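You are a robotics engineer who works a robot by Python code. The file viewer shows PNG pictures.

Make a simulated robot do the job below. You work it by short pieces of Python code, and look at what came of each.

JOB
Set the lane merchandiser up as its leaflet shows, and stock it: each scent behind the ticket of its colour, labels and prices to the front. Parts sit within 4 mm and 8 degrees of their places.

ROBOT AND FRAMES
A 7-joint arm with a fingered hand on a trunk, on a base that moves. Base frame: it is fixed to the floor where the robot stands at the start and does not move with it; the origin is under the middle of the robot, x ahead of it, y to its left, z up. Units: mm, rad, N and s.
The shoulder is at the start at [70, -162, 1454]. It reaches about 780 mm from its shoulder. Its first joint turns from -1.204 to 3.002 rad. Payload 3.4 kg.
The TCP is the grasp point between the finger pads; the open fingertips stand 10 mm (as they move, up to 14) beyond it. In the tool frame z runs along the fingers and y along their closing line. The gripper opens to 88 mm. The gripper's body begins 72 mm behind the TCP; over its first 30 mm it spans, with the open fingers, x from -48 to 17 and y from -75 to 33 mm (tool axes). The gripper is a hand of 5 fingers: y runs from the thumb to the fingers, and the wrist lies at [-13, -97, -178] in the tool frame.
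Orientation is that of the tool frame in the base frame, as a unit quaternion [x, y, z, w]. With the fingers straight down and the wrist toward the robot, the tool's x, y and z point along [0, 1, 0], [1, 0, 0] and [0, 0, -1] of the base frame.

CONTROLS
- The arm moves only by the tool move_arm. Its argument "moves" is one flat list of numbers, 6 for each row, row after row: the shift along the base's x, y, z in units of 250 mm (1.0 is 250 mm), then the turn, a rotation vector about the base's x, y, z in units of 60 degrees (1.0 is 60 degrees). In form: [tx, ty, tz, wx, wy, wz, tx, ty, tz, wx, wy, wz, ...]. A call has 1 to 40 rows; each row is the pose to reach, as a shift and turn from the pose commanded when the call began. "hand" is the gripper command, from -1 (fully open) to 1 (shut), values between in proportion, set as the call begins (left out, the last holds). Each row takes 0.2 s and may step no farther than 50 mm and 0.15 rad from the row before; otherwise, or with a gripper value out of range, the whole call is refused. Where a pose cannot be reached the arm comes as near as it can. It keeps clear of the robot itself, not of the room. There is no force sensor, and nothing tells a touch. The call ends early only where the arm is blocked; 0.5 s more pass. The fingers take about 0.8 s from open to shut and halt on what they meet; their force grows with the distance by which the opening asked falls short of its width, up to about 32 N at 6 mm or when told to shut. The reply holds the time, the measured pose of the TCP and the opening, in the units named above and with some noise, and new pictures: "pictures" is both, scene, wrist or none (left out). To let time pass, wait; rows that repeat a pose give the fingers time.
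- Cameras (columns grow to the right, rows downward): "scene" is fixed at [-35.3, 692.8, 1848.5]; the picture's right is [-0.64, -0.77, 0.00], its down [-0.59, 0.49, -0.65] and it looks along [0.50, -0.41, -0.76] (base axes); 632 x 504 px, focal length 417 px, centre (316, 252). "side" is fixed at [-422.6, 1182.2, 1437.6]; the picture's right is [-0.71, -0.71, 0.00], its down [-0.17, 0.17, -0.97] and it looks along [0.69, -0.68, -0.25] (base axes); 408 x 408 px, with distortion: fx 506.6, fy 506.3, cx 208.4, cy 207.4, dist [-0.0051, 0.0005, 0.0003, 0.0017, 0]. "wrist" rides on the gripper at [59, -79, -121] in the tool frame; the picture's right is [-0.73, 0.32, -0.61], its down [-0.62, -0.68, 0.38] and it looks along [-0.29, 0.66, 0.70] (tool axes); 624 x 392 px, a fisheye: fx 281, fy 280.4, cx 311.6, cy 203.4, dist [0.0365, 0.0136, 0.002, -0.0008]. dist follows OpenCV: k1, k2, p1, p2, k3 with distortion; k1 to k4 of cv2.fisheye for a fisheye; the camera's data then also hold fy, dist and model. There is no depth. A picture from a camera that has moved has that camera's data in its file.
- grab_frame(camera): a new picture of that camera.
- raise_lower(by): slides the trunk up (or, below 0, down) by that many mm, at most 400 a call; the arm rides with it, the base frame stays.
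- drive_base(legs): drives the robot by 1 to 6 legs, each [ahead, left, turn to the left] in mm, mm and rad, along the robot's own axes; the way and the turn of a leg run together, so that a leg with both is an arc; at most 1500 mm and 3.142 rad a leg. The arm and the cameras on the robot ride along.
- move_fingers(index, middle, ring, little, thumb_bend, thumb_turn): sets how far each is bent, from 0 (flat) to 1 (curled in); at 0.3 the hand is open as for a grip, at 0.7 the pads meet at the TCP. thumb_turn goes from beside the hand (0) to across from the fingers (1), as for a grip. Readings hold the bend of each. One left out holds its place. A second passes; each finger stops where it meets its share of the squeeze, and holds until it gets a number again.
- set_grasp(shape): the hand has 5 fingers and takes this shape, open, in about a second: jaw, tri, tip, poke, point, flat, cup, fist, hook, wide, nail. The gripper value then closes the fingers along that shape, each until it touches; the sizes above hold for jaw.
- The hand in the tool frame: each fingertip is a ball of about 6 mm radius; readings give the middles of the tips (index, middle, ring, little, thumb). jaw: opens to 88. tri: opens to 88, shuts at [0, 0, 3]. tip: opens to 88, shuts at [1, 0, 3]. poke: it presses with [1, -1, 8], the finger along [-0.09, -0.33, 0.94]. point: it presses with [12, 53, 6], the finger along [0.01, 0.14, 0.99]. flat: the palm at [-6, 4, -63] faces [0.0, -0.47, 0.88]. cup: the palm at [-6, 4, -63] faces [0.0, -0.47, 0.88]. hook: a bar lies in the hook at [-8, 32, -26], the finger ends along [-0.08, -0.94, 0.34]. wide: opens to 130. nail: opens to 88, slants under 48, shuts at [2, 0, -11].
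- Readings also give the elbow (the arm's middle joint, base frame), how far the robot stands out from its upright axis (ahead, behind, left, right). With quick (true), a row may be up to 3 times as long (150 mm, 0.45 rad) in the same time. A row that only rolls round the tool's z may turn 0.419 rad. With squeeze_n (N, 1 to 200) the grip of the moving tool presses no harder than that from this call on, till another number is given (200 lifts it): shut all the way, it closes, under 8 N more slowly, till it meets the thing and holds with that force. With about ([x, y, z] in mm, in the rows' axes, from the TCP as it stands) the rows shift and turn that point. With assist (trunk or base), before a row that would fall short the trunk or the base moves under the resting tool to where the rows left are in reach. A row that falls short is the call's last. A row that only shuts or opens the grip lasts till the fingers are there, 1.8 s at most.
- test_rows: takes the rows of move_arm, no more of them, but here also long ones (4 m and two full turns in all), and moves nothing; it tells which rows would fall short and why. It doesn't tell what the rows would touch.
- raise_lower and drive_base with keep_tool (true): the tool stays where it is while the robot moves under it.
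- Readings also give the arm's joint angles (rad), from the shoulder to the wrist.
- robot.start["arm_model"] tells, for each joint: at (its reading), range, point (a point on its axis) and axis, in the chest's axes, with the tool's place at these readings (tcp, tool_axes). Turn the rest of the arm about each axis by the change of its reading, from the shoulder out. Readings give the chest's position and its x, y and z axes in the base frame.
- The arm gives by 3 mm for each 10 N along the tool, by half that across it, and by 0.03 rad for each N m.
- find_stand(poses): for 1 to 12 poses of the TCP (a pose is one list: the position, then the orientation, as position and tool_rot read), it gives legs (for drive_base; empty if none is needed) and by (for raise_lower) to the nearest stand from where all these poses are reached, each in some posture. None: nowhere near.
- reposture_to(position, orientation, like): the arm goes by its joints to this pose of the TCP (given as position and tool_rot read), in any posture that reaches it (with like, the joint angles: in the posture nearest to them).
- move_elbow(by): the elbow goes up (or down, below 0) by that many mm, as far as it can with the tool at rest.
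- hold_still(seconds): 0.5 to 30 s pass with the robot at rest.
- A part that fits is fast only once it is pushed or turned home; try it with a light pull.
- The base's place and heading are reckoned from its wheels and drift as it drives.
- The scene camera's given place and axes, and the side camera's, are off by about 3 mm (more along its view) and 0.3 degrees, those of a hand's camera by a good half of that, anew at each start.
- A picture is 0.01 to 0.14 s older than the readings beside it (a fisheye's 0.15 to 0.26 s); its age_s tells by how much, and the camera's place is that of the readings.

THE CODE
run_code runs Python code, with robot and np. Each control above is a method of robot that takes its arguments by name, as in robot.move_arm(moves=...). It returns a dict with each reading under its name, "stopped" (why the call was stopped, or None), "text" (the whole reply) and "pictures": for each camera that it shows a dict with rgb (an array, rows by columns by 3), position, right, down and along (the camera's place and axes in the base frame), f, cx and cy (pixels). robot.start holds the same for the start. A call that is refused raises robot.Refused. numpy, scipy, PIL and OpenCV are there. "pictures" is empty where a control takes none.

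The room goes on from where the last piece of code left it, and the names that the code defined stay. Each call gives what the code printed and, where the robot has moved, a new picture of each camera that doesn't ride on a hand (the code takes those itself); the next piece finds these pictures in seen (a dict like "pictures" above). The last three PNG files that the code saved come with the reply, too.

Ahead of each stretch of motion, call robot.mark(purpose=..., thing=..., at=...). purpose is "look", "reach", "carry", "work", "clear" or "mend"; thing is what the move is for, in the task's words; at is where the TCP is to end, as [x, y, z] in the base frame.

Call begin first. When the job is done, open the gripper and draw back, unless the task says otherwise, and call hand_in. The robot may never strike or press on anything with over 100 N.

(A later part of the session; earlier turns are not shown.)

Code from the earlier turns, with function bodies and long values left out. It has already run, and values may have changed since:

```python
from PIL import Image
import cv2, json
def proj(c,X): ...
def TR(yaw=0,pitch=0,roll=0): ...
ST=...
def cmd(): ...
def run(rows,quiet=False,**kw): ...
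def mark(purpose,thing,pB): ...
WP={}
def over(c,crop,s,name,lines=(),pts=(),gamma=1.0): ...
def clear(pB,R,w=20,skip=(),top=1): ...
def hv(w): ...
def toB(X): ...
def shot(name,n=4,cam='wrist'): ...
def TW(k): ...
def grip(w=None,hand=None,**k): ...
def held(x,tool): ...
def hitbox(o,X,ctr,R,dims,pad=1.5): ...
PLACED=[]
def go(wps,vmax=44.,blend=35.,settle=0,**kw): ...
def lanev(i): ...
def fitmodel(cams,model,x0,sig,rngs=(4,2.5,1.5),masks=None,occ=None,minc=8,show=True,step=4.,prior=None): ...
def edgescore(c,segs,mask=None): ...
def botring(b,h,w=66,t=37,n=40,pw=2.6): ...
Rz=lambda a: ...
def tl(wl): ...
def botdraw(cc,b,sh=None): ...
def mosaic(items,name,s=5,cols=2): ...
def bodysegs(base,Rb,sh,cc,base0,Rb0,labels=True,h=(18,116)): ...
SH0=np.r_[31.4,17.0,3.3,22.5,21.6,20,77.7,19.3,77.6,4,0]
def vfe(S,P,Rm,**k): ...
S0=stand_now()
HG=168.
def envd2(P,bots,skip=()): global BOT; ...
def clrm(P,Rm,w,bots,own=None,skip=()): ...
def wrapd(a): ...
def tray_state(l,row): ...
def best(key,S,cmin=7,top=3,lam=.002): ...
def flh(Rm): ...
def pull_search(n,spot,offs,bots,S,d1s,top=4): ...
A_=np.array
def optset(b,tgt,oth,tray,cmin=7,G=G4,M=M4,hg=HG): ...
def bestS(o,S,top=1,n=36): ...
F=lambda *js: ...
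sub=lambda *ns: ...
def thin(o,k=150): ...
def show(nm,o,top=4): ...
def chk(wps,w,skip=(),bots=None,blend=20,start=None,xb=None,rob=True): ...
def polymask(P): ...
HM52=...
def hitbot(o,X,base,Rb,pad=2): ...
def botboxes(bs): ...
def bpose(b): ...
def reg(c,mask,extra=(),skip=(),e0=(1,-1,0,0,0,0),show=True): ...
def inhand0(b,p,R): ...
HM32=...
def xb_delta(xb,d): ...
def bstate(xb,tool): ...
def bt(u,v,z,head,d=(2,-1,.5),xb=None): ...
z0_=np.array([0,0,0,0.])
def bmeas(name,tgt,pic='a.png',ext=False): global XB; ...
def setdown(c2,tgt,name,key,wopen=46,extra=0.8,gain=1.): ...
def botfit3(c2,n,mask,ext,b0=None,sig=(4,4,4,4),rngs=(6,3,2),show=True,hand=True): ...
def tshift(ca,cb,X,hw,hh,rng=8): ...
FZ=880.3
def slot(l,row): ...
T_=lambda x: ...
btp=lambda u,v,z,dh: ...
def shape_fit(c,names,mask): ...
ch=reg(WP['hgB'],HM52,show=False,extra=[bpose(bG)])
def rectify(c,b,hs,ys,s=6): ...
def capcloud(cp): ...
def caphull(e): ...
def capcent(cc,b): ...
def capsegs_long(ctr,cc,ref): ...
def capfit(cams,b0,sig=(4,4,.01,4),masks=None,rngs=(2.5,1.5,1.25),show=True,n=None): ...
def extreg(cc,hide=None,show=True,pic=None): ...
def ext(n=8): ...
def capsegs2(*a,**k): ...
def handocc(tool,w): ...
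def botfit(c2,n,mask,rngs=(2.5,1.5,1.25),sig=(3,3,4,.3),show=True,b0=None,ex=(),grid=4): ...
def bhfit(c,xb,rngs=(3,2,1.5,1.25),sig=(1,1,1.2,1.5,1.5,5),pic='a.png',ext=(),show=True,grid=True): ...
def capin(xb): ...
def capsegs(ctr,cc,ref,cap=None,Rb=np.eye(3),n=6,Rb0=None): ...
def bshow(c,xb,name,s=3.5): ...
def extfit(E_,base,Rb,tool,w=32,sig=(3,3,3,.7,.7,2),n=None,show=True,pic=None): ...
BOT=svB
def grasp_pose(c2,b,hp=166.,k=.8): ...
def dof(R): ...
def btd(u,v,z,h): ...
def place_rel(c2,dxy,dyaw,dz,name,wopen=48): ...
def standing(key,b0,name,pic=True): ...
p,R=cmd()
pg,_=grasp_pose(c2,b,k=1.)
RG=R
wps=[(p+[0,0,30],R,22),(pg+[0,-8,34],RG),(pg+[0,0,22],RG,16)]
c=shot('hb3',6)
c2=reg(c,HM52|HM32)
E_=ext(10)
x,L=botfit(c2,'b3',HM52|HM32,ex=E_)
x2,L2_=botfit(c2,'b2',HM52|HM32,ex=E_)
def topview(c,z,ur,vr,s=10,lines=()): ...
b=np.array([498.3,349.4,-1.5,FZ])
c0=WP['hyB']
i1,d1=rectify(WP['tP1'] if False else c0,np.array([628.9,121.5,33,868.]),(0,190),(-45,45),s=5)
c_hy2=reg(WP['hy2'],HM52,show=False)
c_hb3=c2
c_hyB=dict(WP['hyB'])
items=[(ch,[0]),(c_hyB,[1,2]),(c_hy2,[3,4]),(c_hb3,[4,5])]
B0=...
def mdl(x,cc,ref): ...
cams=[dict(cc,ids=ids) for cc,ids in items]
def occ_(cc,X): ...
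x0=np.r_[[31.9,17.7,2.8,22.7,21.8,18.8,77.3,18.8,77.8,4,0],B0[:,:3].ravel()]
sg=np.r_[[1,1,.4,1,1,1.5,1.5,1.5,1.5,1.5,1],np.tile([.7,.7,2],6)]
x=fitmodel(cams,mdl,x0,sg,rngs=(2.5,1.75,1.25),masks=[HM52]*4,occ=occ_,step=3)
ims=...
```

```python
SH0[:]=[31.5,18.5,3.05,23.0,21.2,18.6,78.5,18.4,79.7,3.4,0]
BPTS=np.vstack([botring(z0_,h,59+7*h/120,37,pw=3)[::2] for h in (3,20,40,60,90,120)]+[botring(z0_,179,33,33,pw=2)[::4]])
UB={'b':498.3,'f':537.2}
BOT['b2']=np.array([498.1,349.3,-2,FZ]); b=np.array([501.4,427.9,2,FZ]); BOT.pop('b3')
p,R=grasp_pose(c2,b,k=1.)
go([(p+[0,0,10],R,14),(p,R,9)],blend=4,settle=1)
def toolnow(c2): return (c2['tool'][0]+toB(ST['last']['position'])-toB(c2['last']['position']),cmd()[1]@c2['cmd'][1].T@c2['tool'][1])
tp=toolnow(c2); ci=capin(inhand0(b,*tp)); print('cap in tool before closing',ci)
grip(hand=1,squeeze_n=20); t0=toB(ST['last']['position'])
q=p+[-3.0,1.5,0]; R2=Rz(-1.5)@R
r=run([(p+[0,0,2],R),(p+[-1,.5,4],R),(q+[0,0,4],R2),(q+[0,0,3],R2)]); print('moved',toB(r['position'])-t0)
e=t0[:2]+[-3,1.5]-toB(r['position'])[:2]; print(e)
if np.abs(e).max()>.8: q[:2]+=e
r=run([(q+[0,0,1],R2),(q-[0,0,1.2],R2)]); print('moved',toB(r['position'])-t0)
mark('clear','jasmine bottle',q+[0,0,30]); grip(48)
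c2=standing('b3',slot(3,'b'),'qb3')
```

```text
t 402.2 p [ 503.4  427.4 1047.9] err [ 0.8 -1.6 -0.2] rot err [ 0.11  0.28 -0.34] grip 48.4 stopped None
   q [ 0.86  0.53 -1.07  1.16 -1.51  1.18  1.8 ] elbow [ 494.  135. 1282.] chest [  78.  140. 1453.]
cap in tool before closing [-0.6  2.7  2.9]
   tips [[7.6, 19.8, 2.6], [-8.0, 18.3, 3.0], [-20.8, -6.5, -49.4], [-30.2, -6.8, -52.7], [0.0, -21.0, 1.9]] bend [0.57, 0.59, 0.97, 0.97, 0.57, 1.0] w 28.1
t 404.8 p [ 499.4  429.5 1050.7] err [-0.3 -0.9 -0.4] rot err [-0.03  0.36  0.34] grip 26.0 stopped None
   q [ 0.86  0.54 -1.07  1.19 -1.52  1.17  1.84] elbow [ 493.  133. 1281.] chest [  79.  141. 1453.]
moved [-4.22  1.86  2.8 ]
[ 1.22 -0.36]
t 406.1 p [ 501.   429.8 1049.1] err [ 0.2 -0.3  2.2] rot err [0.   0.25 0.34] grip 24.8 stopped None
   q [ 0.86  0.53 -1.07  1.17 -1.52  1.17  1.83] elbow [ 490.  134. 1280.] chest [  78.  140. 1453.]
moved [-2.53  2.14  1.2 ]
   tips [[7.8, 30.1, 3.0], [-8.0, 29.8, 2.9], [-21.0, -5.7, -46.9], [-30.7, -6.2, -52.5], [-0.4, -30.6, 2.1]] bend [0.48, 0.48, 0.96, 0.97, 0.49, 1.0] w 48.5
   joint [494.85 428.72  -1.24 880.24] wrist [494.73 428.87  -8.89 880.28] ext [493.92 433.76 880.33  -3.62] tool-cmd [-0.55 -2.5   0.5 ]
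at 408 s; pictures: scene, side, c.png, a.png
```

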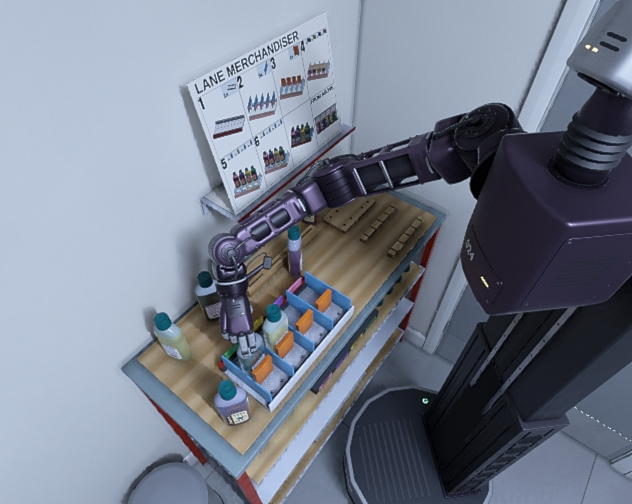

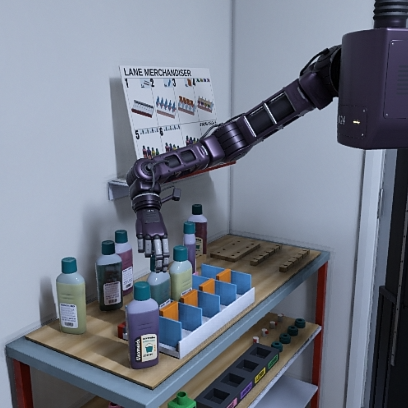

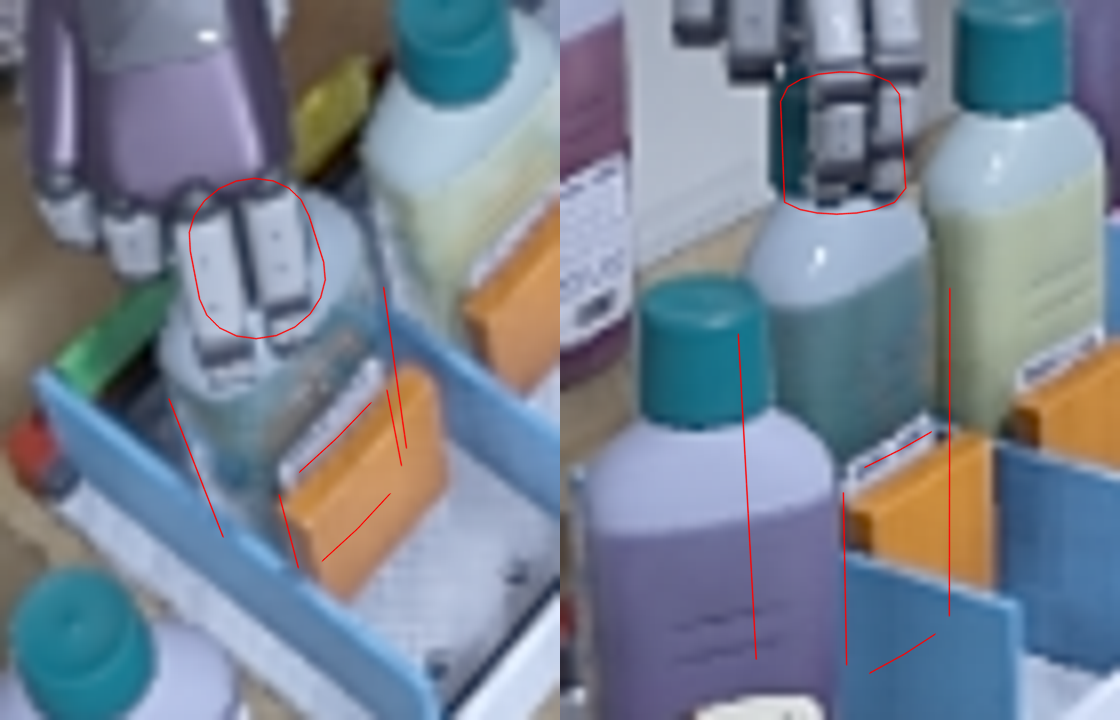

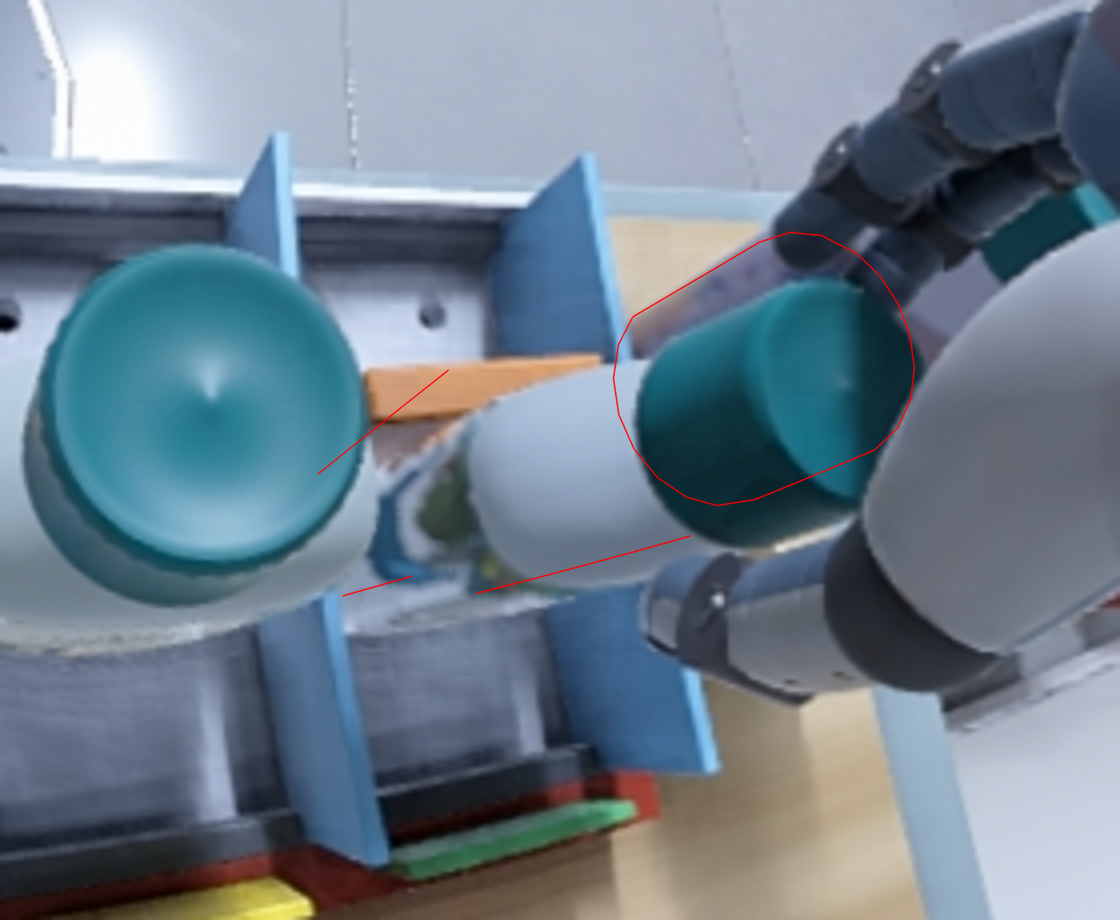

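```python
def tealmask(c):
    I=c['rgb']; R_,G_,B_=I[...,0],I[...,1],I[...,2]; sg=lambda x:1/(1+np.exp(-np.clip(x,-30,30)))
    m=sg(((G_-R_)/(G_+R_+8)-.27)/.04)*sg(((B_-R_)/(B_+R_+8)-.27)/.04)*sg((1.32-B_/(G_+2))/.04)
    d={k:v for k,v in c.items() if k not in('g','g2')}; d['rgb']=np.repeat(m[...,None]*150,3,2); return d
def botfit(c2,n,mask,rngs=(2,1.5,1.25),sig=(3,3,4,.3),show=True,b0=None,ex=(),grid=5):
    b0=np.array(BOT[n] if b0 is None else b0,float)
    capm=lambda x,cc,ref:capsegs2(bpose(x)[0],cc,bpose(ref)[0]); bodm=lambda x,cc,ref:bodysegs(*bpose(x),SH0,cc,*bpose(ref))
    hid=handocc(c2['tool'],46)
    occ=lambda cc,X:any(hitbot(cc['position'],X,*bpose(b)) for k,b in BOT.items() if k!=n) or any(hitbox(cc['position'],X,*b_) for b_ in PLACED) or (cc.get('model')!='fisheye' and hid(cc['position'],X))
    x=b0
    if grid:
        d=bpose(b0)[0]+[0,0,165]-c2['position']; d/=np.linalg.norm(d); a=np.cross(d,[0,0,1.]); a/=np.linalg.norm(a); b=np.cross(d,a)
        S_=np.array(capsegs(bpose(b0)[0],c2,bpose(b0)[0])); g=np.arange(-grid,grid+.1,1.); tm=tealmask(c2)
        t=max((i*a+j*b for i in g for j in g),key=lambda t:edgescore(tm,S_+t,mask)+.5*edgescore(c2,S_+t,mask))
        if sig[3]<1: t=t-d*t[2]/d[2]
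        x=b0+[t[0],t[1],0,t[2]]
    x=fitmodel([c2]+list(ex),lambda x,cc,ref:capm(x,cc,ref)+bodm(x,cc,ref),x,sig,rngs=rngs,masks=[mask]+[None]*len(ex),occ=occ,step=3,show=show,prior=b0)
    return x,[[s[0],s[1]] for s in capm(x,c2,x)+bodm(x,c2,x)]
BOT['b3']=slot(3,'b'); E_=ext(10)
x,L=botfit(c2,'b3',HM52|HM32,ex=E_); x2,L2_=botfit(c2,'b2',HM52|HM32,ex=E_); print(x,x2)
over(c2,(80,160,380,340),4.5,'a.png',lines=L+L2_,gamma=.8)
mosaic([(cc,bpose(x)[0]+[0,0,100],35,45,botdraw(cc,x)) for cc in E_],'c.png',s=8)
```

```text
fit n [34, 17, 15] med|r| [0.35, 0.22, 0.29] sd [0.09 0.16 0.48 0.23]
   fit n [40, 31, 29] med|r| [0.24, 0.2, 0.19] sd [0.06 0.05 0.32 0.15]
[501.62 430.51   0.61 880.29] [498.62 349.34  -0.85 880.28]
at 408 s; pictures: a.png, c.png
```

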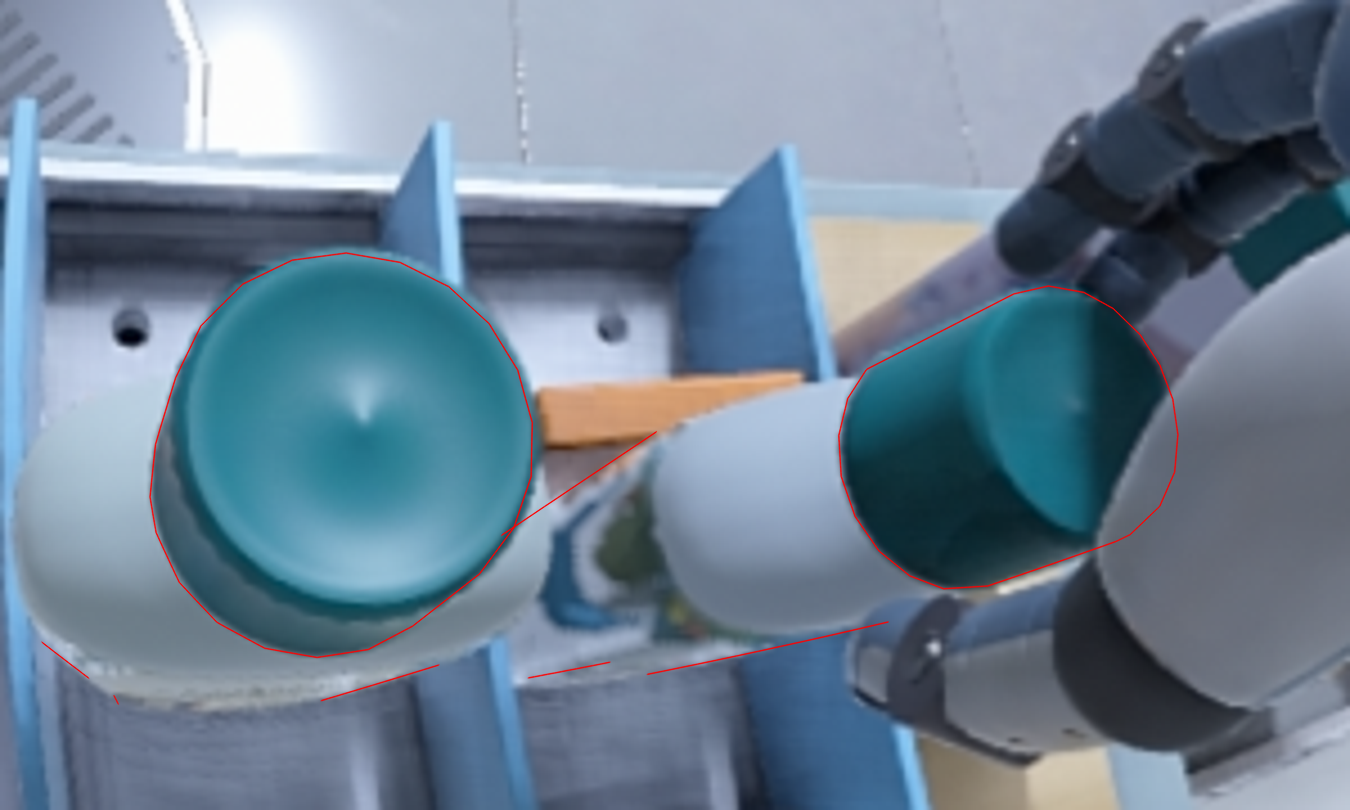

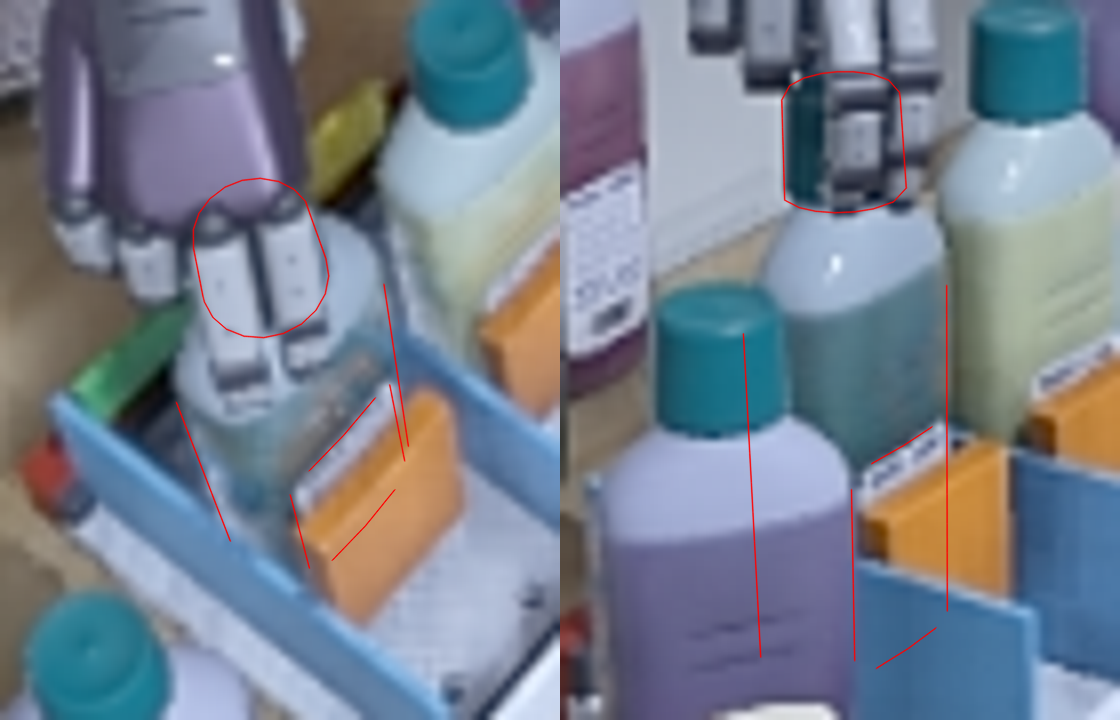

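```python
b=np.r_[x[:3],FZ]; BOT.pop('b3'); print('cap in tool',capin(inhand0(b,*c2['tool'])))
mark('mend','jasmine bottle',cmd()[0]+[-3,-1,0])
grip(hand=1,squeeze_n=20)
XB=inhand0(b,*c2['tool'])
p,R=cmd(); q=p+[-2.8,-1.0,0]
run([(p+[0,0,3],R),(p+[-.5,0,6],R),(q+[0,0,6],R),(q+[0,0,6],R),(q+[0,0,6],R)])
def hang(name,sig=(1.5,1.5,1,1,1,2),pic='a.png',useext=True):
    global XB
    c=shot(name,6); c2=reg(c,HM32,extra=[held(XB,c['tool'])],show=False); E_=ext(10)
    s0=bstate(XB,c2['tool']); X_=bhfit(c2,XB,grid=False,rngs=(3,2,1.5,1.25),sig=sig,pic=pic,show=False); s1=bstate(X_,c2['tool'])
    b_,Rb=held(X_,c2['tool']); cap=b_+Rb@[0,0,166]
    X2=bhfit(c2,X_,grid=False,rngs=(1.75,1.25),sig=sig,pic=None,show=False,ext=E_); s2=bstate(X2,c2['tool'])
    print('   as before',s0,'\n   wrist    ',s1,'cap',cap.round(1),capin(X_),'\n   with ext ',s2,'tool-cmd',(c2['tool'][0]-c['cmd'][0]).round(1))
    b_,Rb=held(X2,c2['tool']); mosaic([(cc,b_+[0,0,100],35,45,[[s[0],s[1]] for s in bodysegs(b_,Rb,SH0,cc,b_,Rb)+capsegs(b_,cc,b_,Rb=Rb)]) for cc in E_],'c.png',s=8)
    XB=X2; return c2
c2=hang('mb3')
```

```text
cap in tool [-3.   0.9  1.1]
   tips [[6.8, 21.2, 2.2], [-8.0, 17.9, 3.8], [-21.0, -5.7, -46.9], [-30.1, -7.4, -52.4], [0.1, -24.7, 2.3]] bend [0.56, 0.59, 0.95, 0.96, 0.55, 1.0] w 31.3
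t 410.2 p [ 497.6  430.  1053.3] err [-0.5  1.   0.4] rot err [-0.03  0.36  0.34] grip 25.7 stopped None
   q [ 0.86  0.54 -1.07  1.21 -1.53  1.17  1.85] elbow [ 492.  128. 1282.] chest [  79.  141. 1453.]
   as before [498.55 430.03 886.04   0.59  -0.09   0.03] 
   wrist     [499.16 431.97 886.27   0.6   -0.56  -0.82] cap [ 497.5  429.6 1052.2] [-2.1  1.2  0.9] 
   with ext  [498.6  433.05 886.24  -0.6   -0.25  -1.19] tool-cmd [-1.1 -1.9  0.2]
at 410 s; pictures: scene, side, a.png, c.png
```

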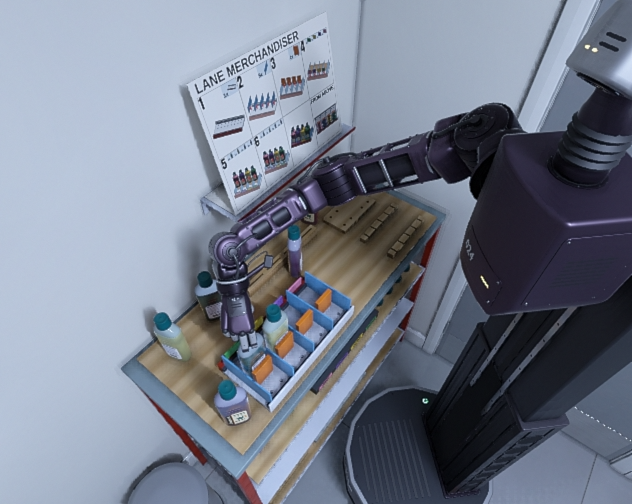

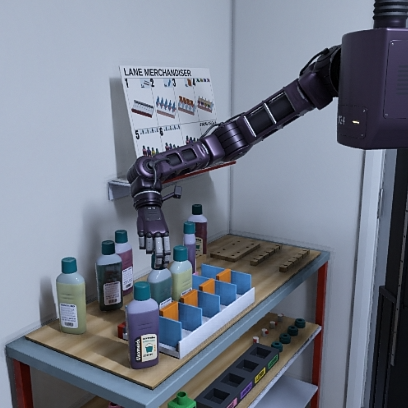

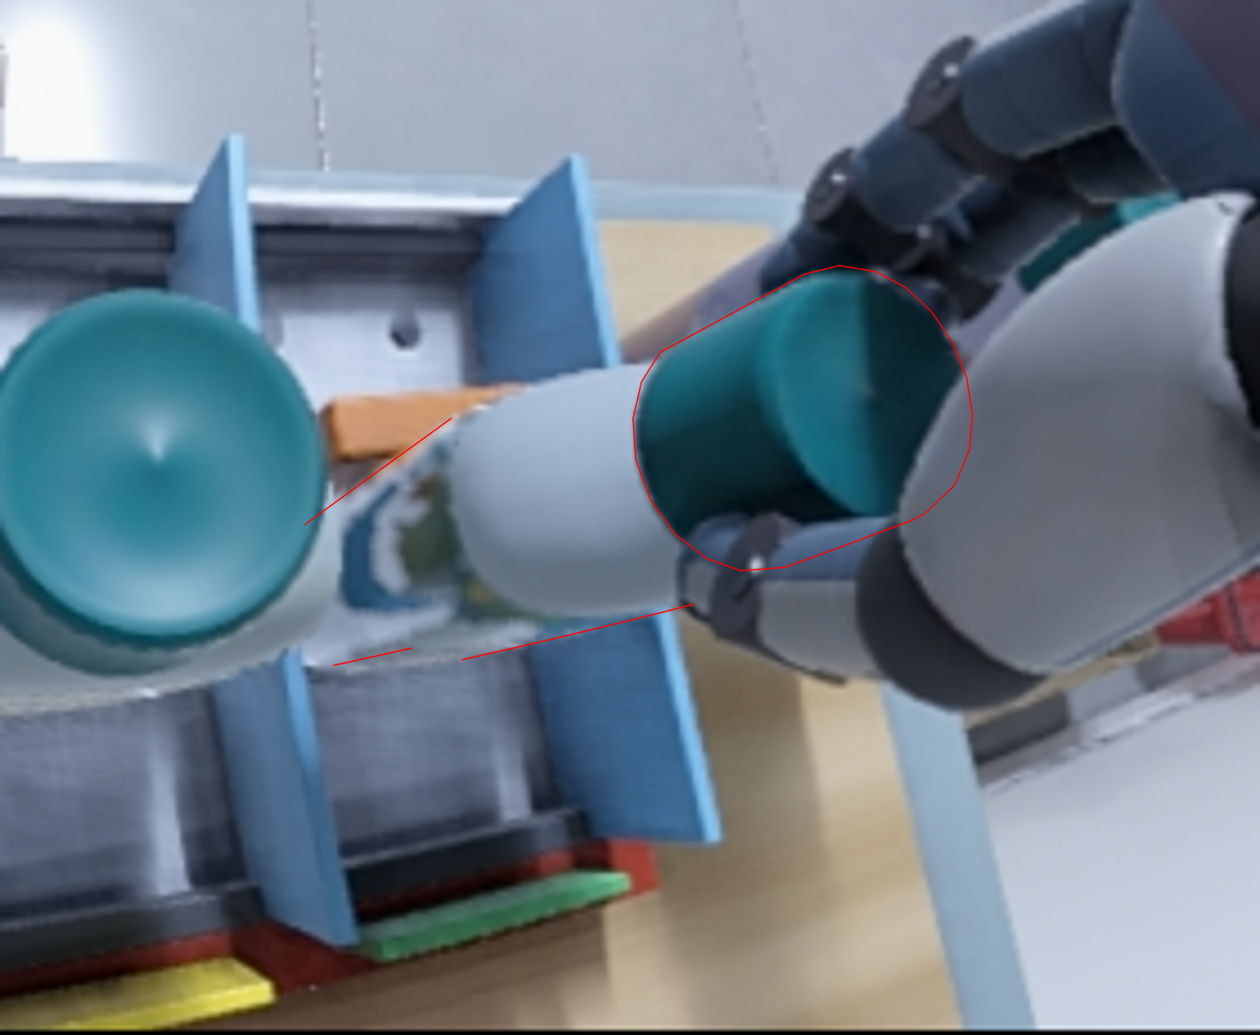

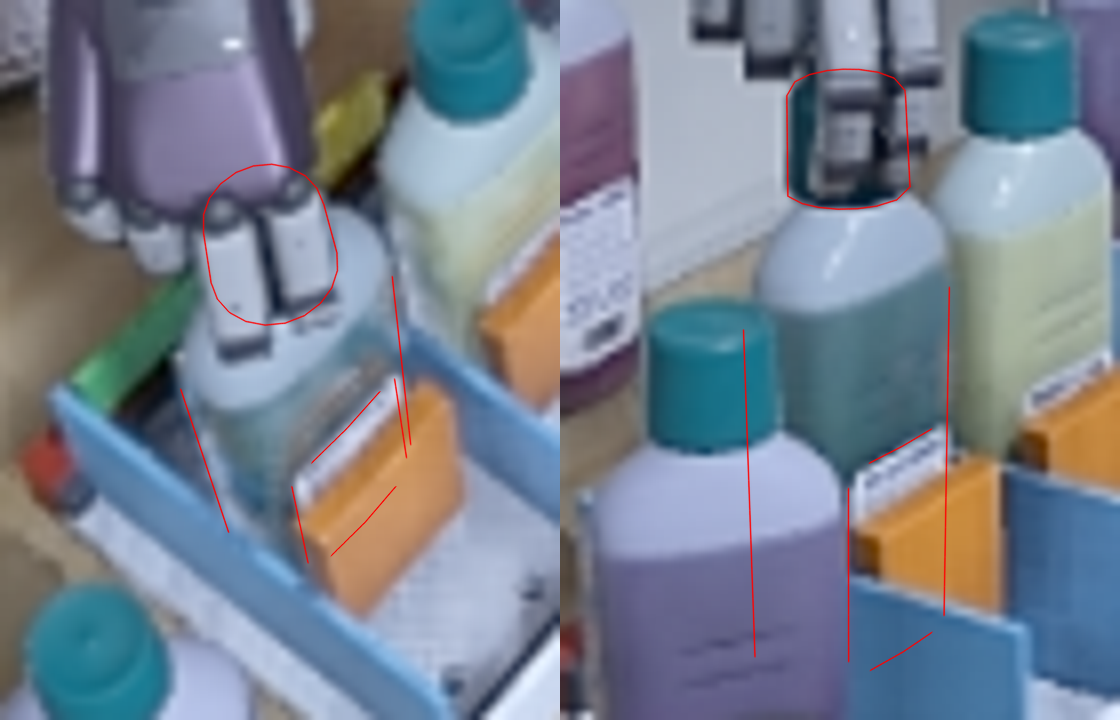

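```python
place_rel(c2,(0,-1.1),0,5.4,'jasmine bottle')
c2=standing('b3',slot(3,'b'),'qb3b')
```

```text
left over [0.3 0.5]
t 411.6 p [ 497.1  428.4 1046.5] err [-1.   0.4  0.2] rot err [-0.03  0.36  0.34] grip 25.1 stopped None
   q [ 0.85  0.53 -1.07  1.18 -1.52  1.16  1.83] elbow [ 489.  132. 1279.] chest [  78.  141. 1453.]
   tips [[7.3, 30.6, 4.2], [-7.0, 29.9, 2.9], [-21.1, -7.4, -48.2], [-29.9, -7.3, -53.6], [0.0, -31.0, 2.7]] bend [0.48, 0.48, 0.96, 0.97, 0.48, 1.0] w 48.4
   joint [499.26 431.56  -5.06 880.44] wrist [499.24 431.5   -5.44 880.44] ext [498.83 432.2  880.57  -4.53] tool-cmd [-0.25 -1.53  0.35]
at 413 s; pictures: scene, side, c.png, a.png
```

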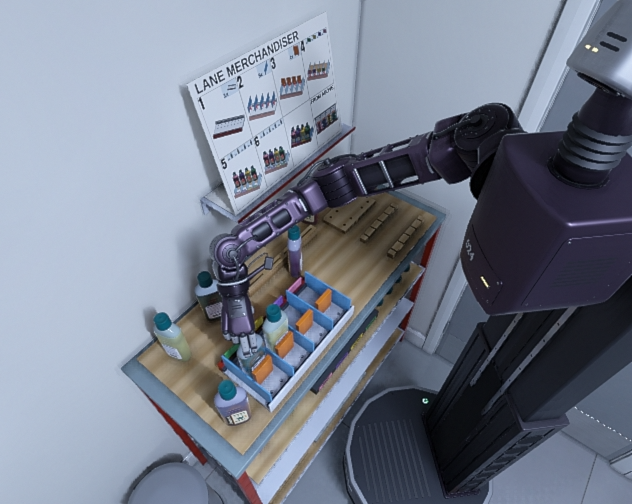

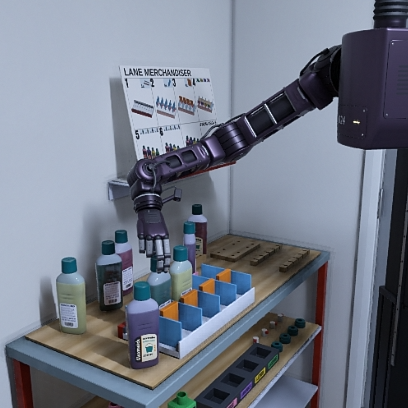

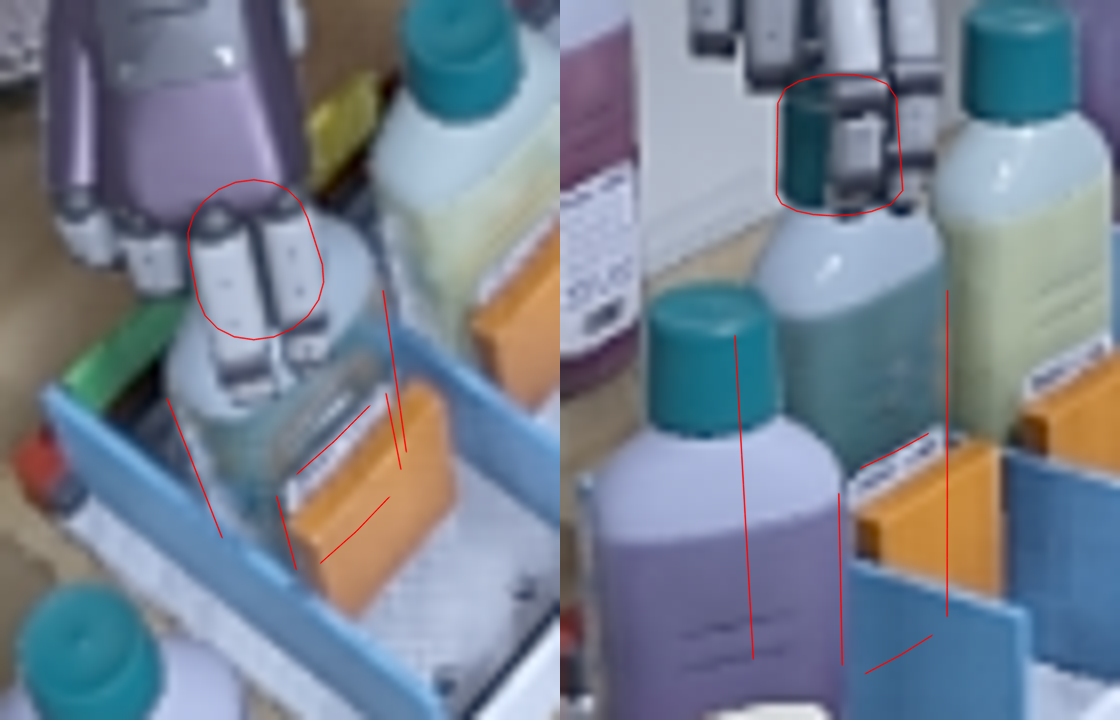

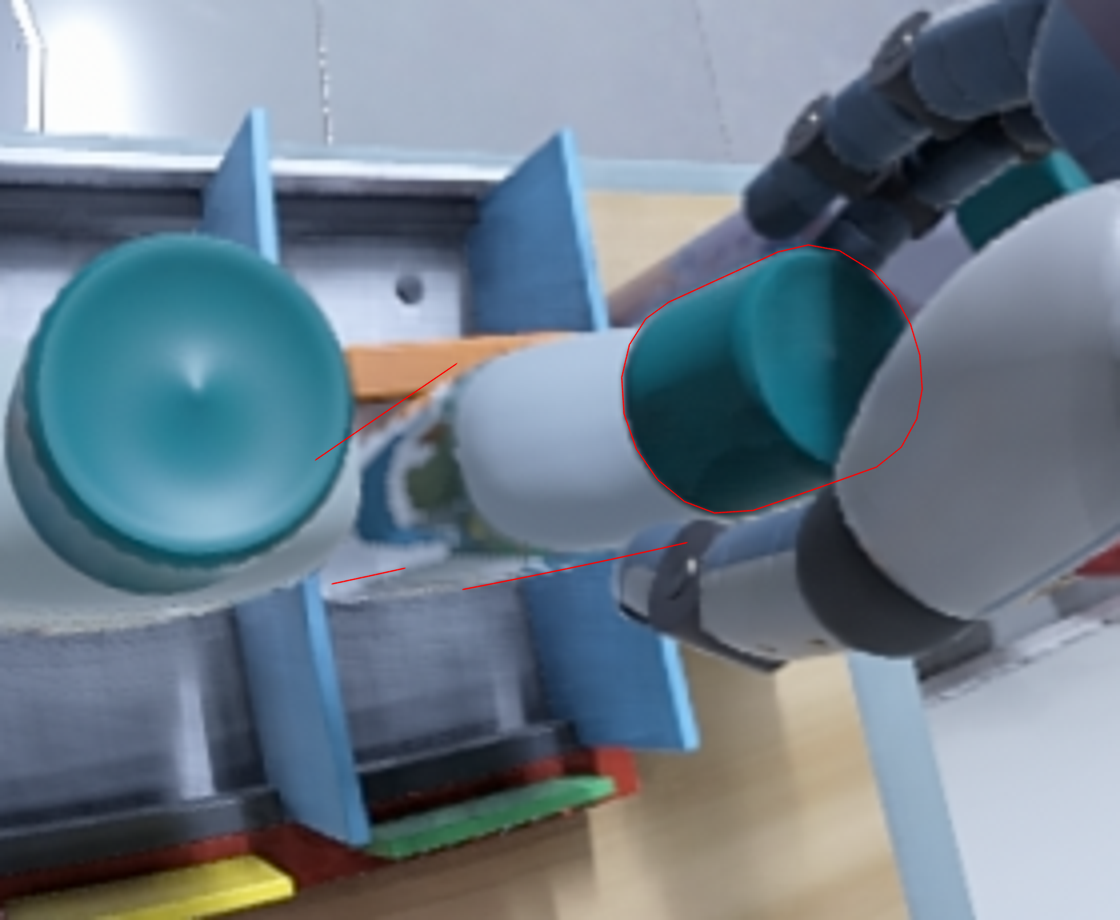

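```python
BOT['b3']=np.array([498.9,431.5,-1,FZ]); BZ=864.5
for k in BOT:
    if BOT[k][3]==865: BOT[k][3]=BZ
b=BOT['purpleA']; lv=lanev(1); p,R=cmd()
def seqA(g1,d1,g2,ro=0):
    z0,z1=BZ+HG,FZ+HG; T=lambda y:TR(y,0,ro); d2=-147-d1
    return [(p+[0,0,30],R),(A_([b[0],b[1],z0+35]),T(g1)),(A_([b[0],b[1],z0]),T(g1)),(A_([b[0]+10,b[1]+5,z0+50]),T(g1)),(A_([565,510,z0+95]),T(g1+d1*.3)),(A_([575,310,z0+95]),T(g1+d1*.8)),(A_([517.5,lv,z0+95]),T(g1+d1)),(A_([517.5,lv,z1]),T(g1+d1)),(A_([517.5,lv,z1+30]),T(g1+d1)),(A_([517.5,lv,z1+30]),T(g2)),(A_([517.5,lv,z1]),T(g2)),(A_([498.5,lv,z1+5]),T(g2+d2)),(A_([498.5,lv,z1+30]),T(g2+d2))]
for a in ((158,-73,158),(150,-68,160),(145,-65,160),(145,-75,145),(140,-70,150)):
    wl=seqA(*a); m=vfe(S0,np.array([w[0] for w in wl]),np.array([w[1] for w in wl])); print(a,m.round(2),tl(wl))
```

```text
(158, -73, 158) [ 0.27 -1.   -1.   -1.    0.01  0.39  0.38  0.47  0.43  0.18  0.21  0.47  0.43] would fall short: row 3, 4 (row 3: joint 6 at its end (1 is at the shoulder); short by 37.0 mm and 0.0 rad; another posture of the arm reaches the last pose; with assist the robot looks for a place fr
(150, -68, 160) [ 0.27  0.17 -1.    0.13  0.2   0.41  0.38  0.47  0.43  0.16  0.19  0.47  0.41] would fall short: row 3 (row 3: the arm is stretched; short by 5.0 mm and 0.0 rad; another posture of the arm reaches the last pose; with assist the robot looks for a place from which the rows are in 
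(145, -65, 160) [0.27 0.25 0.09 0.21 0.24 0.42 0.36 0.48 0.43 0.16 0.19 0.47 0.4 ] every row is in reach
(145, -75, 145) [0.27 0.25 0.09 0.21 0.28 0.43 0.31 0.48 0.42 0.24 0.24 0.44 0.37] would fall short: row 7 (row 7: joint 6, 7 at its end (1 is at the shoulder); short by 12.0 mm and 0.052 rad; another posture of the arm reaches the last pose; with assist the robot looks for a place 
(140, -70, 150) [0.27 0.27 0.25 0.27 0.32 0.43 0.31 0.48 0.42 0.23 0.23 0.44 0.37] would fall short: row 7 (row 7: joint 6, 7 at its end (1 is at the shoulder); short by 15.0 mm and 0.052 rad; another posture of the arm reaches the last pose; with assist the robot looks for a place
at 413 s; pictures: scene, side
```

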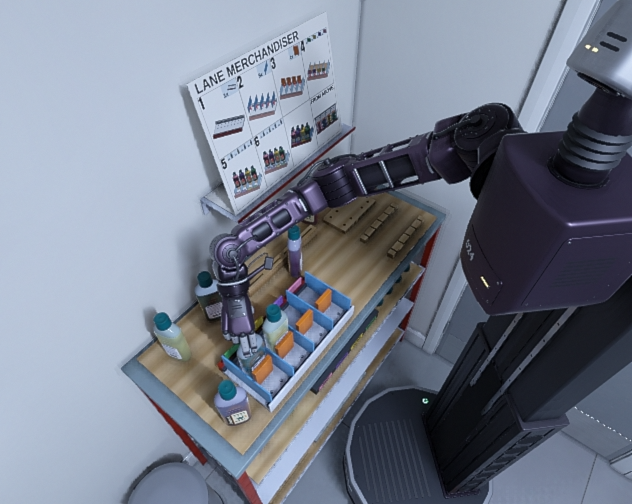

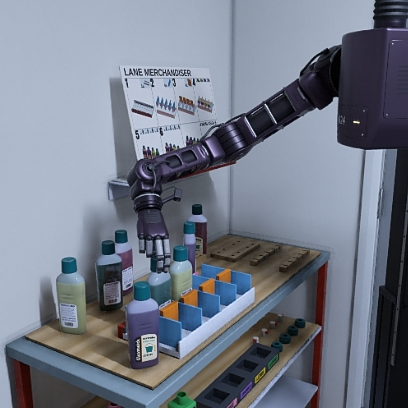

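```python
RG=TR(140,0,0); pg=np.array([b[0],b[1],BZ+HG]); oth={k:v for k,v in BOT.items() if k!='purpleA'}
XBp=inhand0(b,pg,RG); btp=lambda u,v,z,h:bt(u,v,z,h,d=(0,0,0),xb=XBp)
wps=[(p+[0,0,30],R,22),(pg+[14,-30,44],RG),(pg+[1,2,24],RG,16)]
def carryA(f): return [f(470,545,905,147),f(510,545,950,142),f(562,505,960,132),f(578,400,960,118),f(572,315,960,103),f(540,lv+3,961,95),f(519,lv,960,92)+(26,),f(517.5,lv,940,89)+(22,),f(517.5,lv,FZ+6,75)+(20,)]
chk(wps,52,blend=12)
rows=chk(carryA(btp),32,blend=14,start=(pg+[0,0,20],RG),xb=XBp,bots=oth)
print([min((round(float(v.min())),k) for k,v in envd2(held(XBp,r_)[0]+BPTS@held(XBp,r_)[1].T,oth,('bench',)).items()) for r_ in rows])
z1=FZ+HG; T=lambda y:TR(y,0,0)
tail=[(A_([517.5,lv,z1]),T(68)),(A_([517.5,lv,z1+28]),T(75)),(A_([517.5,lv,z1+28]),T(146)),(A_([517.5,lv,z1]),T(146)),(A_([498.5,lv,z1+5]),T(71)),(A_([498.5,lv,z1+30]),T(71))]
print(tl(wps+[(pg,RG)]+carryA(btp)+tail))
for w in tail: print(clear(w[0],w[1],50,top=2))
```

```text
rows 8 hand (6.4, 'b3') at row 0, ik 0.25 at row 3 forearm axis (132, 'shelf') | every row is in reach
rows 17 hand (31.6, 'b2') at row 16, ik 0.24 at row 3 bottle (8.1, 's1') at row 15
[(41, 'd4'), (46, 'd4'), (43, 'd4'), (23, 'd4'), (17, 'd4'), (21, 'd4'), (17, 'd3'), (22, 'd2'), (17, 'd2'), (19, 'd2'), (21, 's1'), (10, 's1'), (9, 's1'), (9, 's1'), (9, 's1'), (8, 's1'), (8, 's1')]
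every row is in reach
[(26.3, 'b2'), (88.4, 's1')]
[(28.7, 'b2'), (91.1, 'shelf')]
[(31.8, 'b2'), (40.9, 'leaflet')]
[(24.4, 'shelf'), (26.1, 'b2')]
[(21.0, 'b2'), (89.9, 's1')]
[(25.7, 'b2'), (104.9, 'b3')]
at 413 s; pictures: scene, side
```

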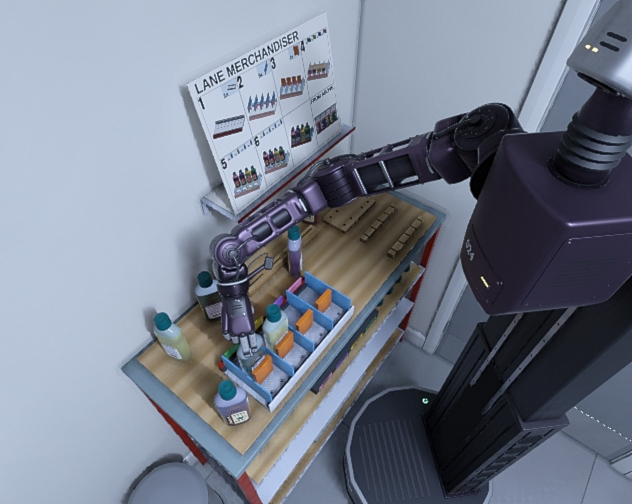

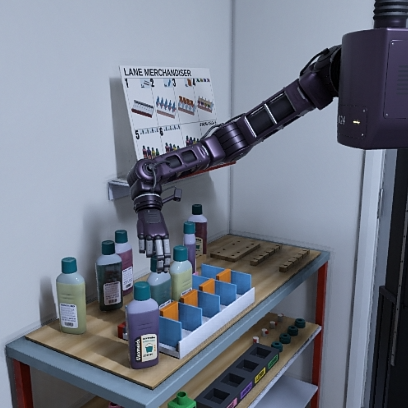

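```python
mark('reach','lavender bottle',pg)
go(wps,blend=12,settle=2,hand=hv(52))
c=shot('hpA',6); c2=reg(c,HM52|HM32); E_=ext(10); print(c2['tool'][0]-c['cmd'][0])
x,L=botfit(c2,'purpleA',HM52|HM32,ex=E_); xg,Lg=botfit(c2,'b3',HM52|HM32,ex=E_); print(x,xg)
for k in ('b3','b2'): print(k,'ext',extfit(E_,*bpose(BOT[k]),c2['tool'],w=52,sig=(3,3,.3,.01,.01,4),n=k,show=False,pic='c.png' if k=='b3' else None))
over(c2,(0,100,400,392),3.5,'a.png',lines=L+Lg,gamma=.8)
```

```text
t 415.5 p [ 461.1  535.9 1056.5] err [ 0.2  0.2 -0. ] rot err [ 0.11  0.04 -0.1 ] grip 52.1 stopped None
   q [ 1.01  0.16 -1.12  0.73 -1.55  1.17  1.79] elbow [ 448.  247. 1303.] chest [  79.  142. 1453.]
   fit n [14] med|r| [0.24] sd [1.21 1.21 1.41 0.23 0.23 0.19]
   tray seen off by [ 0.89 -1.04  3.4  -0.02  0.03  0.01]
[-0.37  2.19 -4.69]
   fit n [35, 32, 51] med|r| [0.38, 0.37, 0.29] sd [0.09 0.13 0.31 0.16]
   fit n [21, 17, 15] med|r| [0.21, 0.53, 0.49] sd [0.06 0.06 2.27 0.23]
[460.52 534.95 149.04 864.77] [500.   434.86 -11.56 880.45]
b3 ext [499.18 430.95 880.36  -2.45   0.    -0.  ]
b2 ext [498.15 348.9  880.2   -1.17  -0.     0.  ]
at 415 s; pictures: scene, side, c.png, a.png
```

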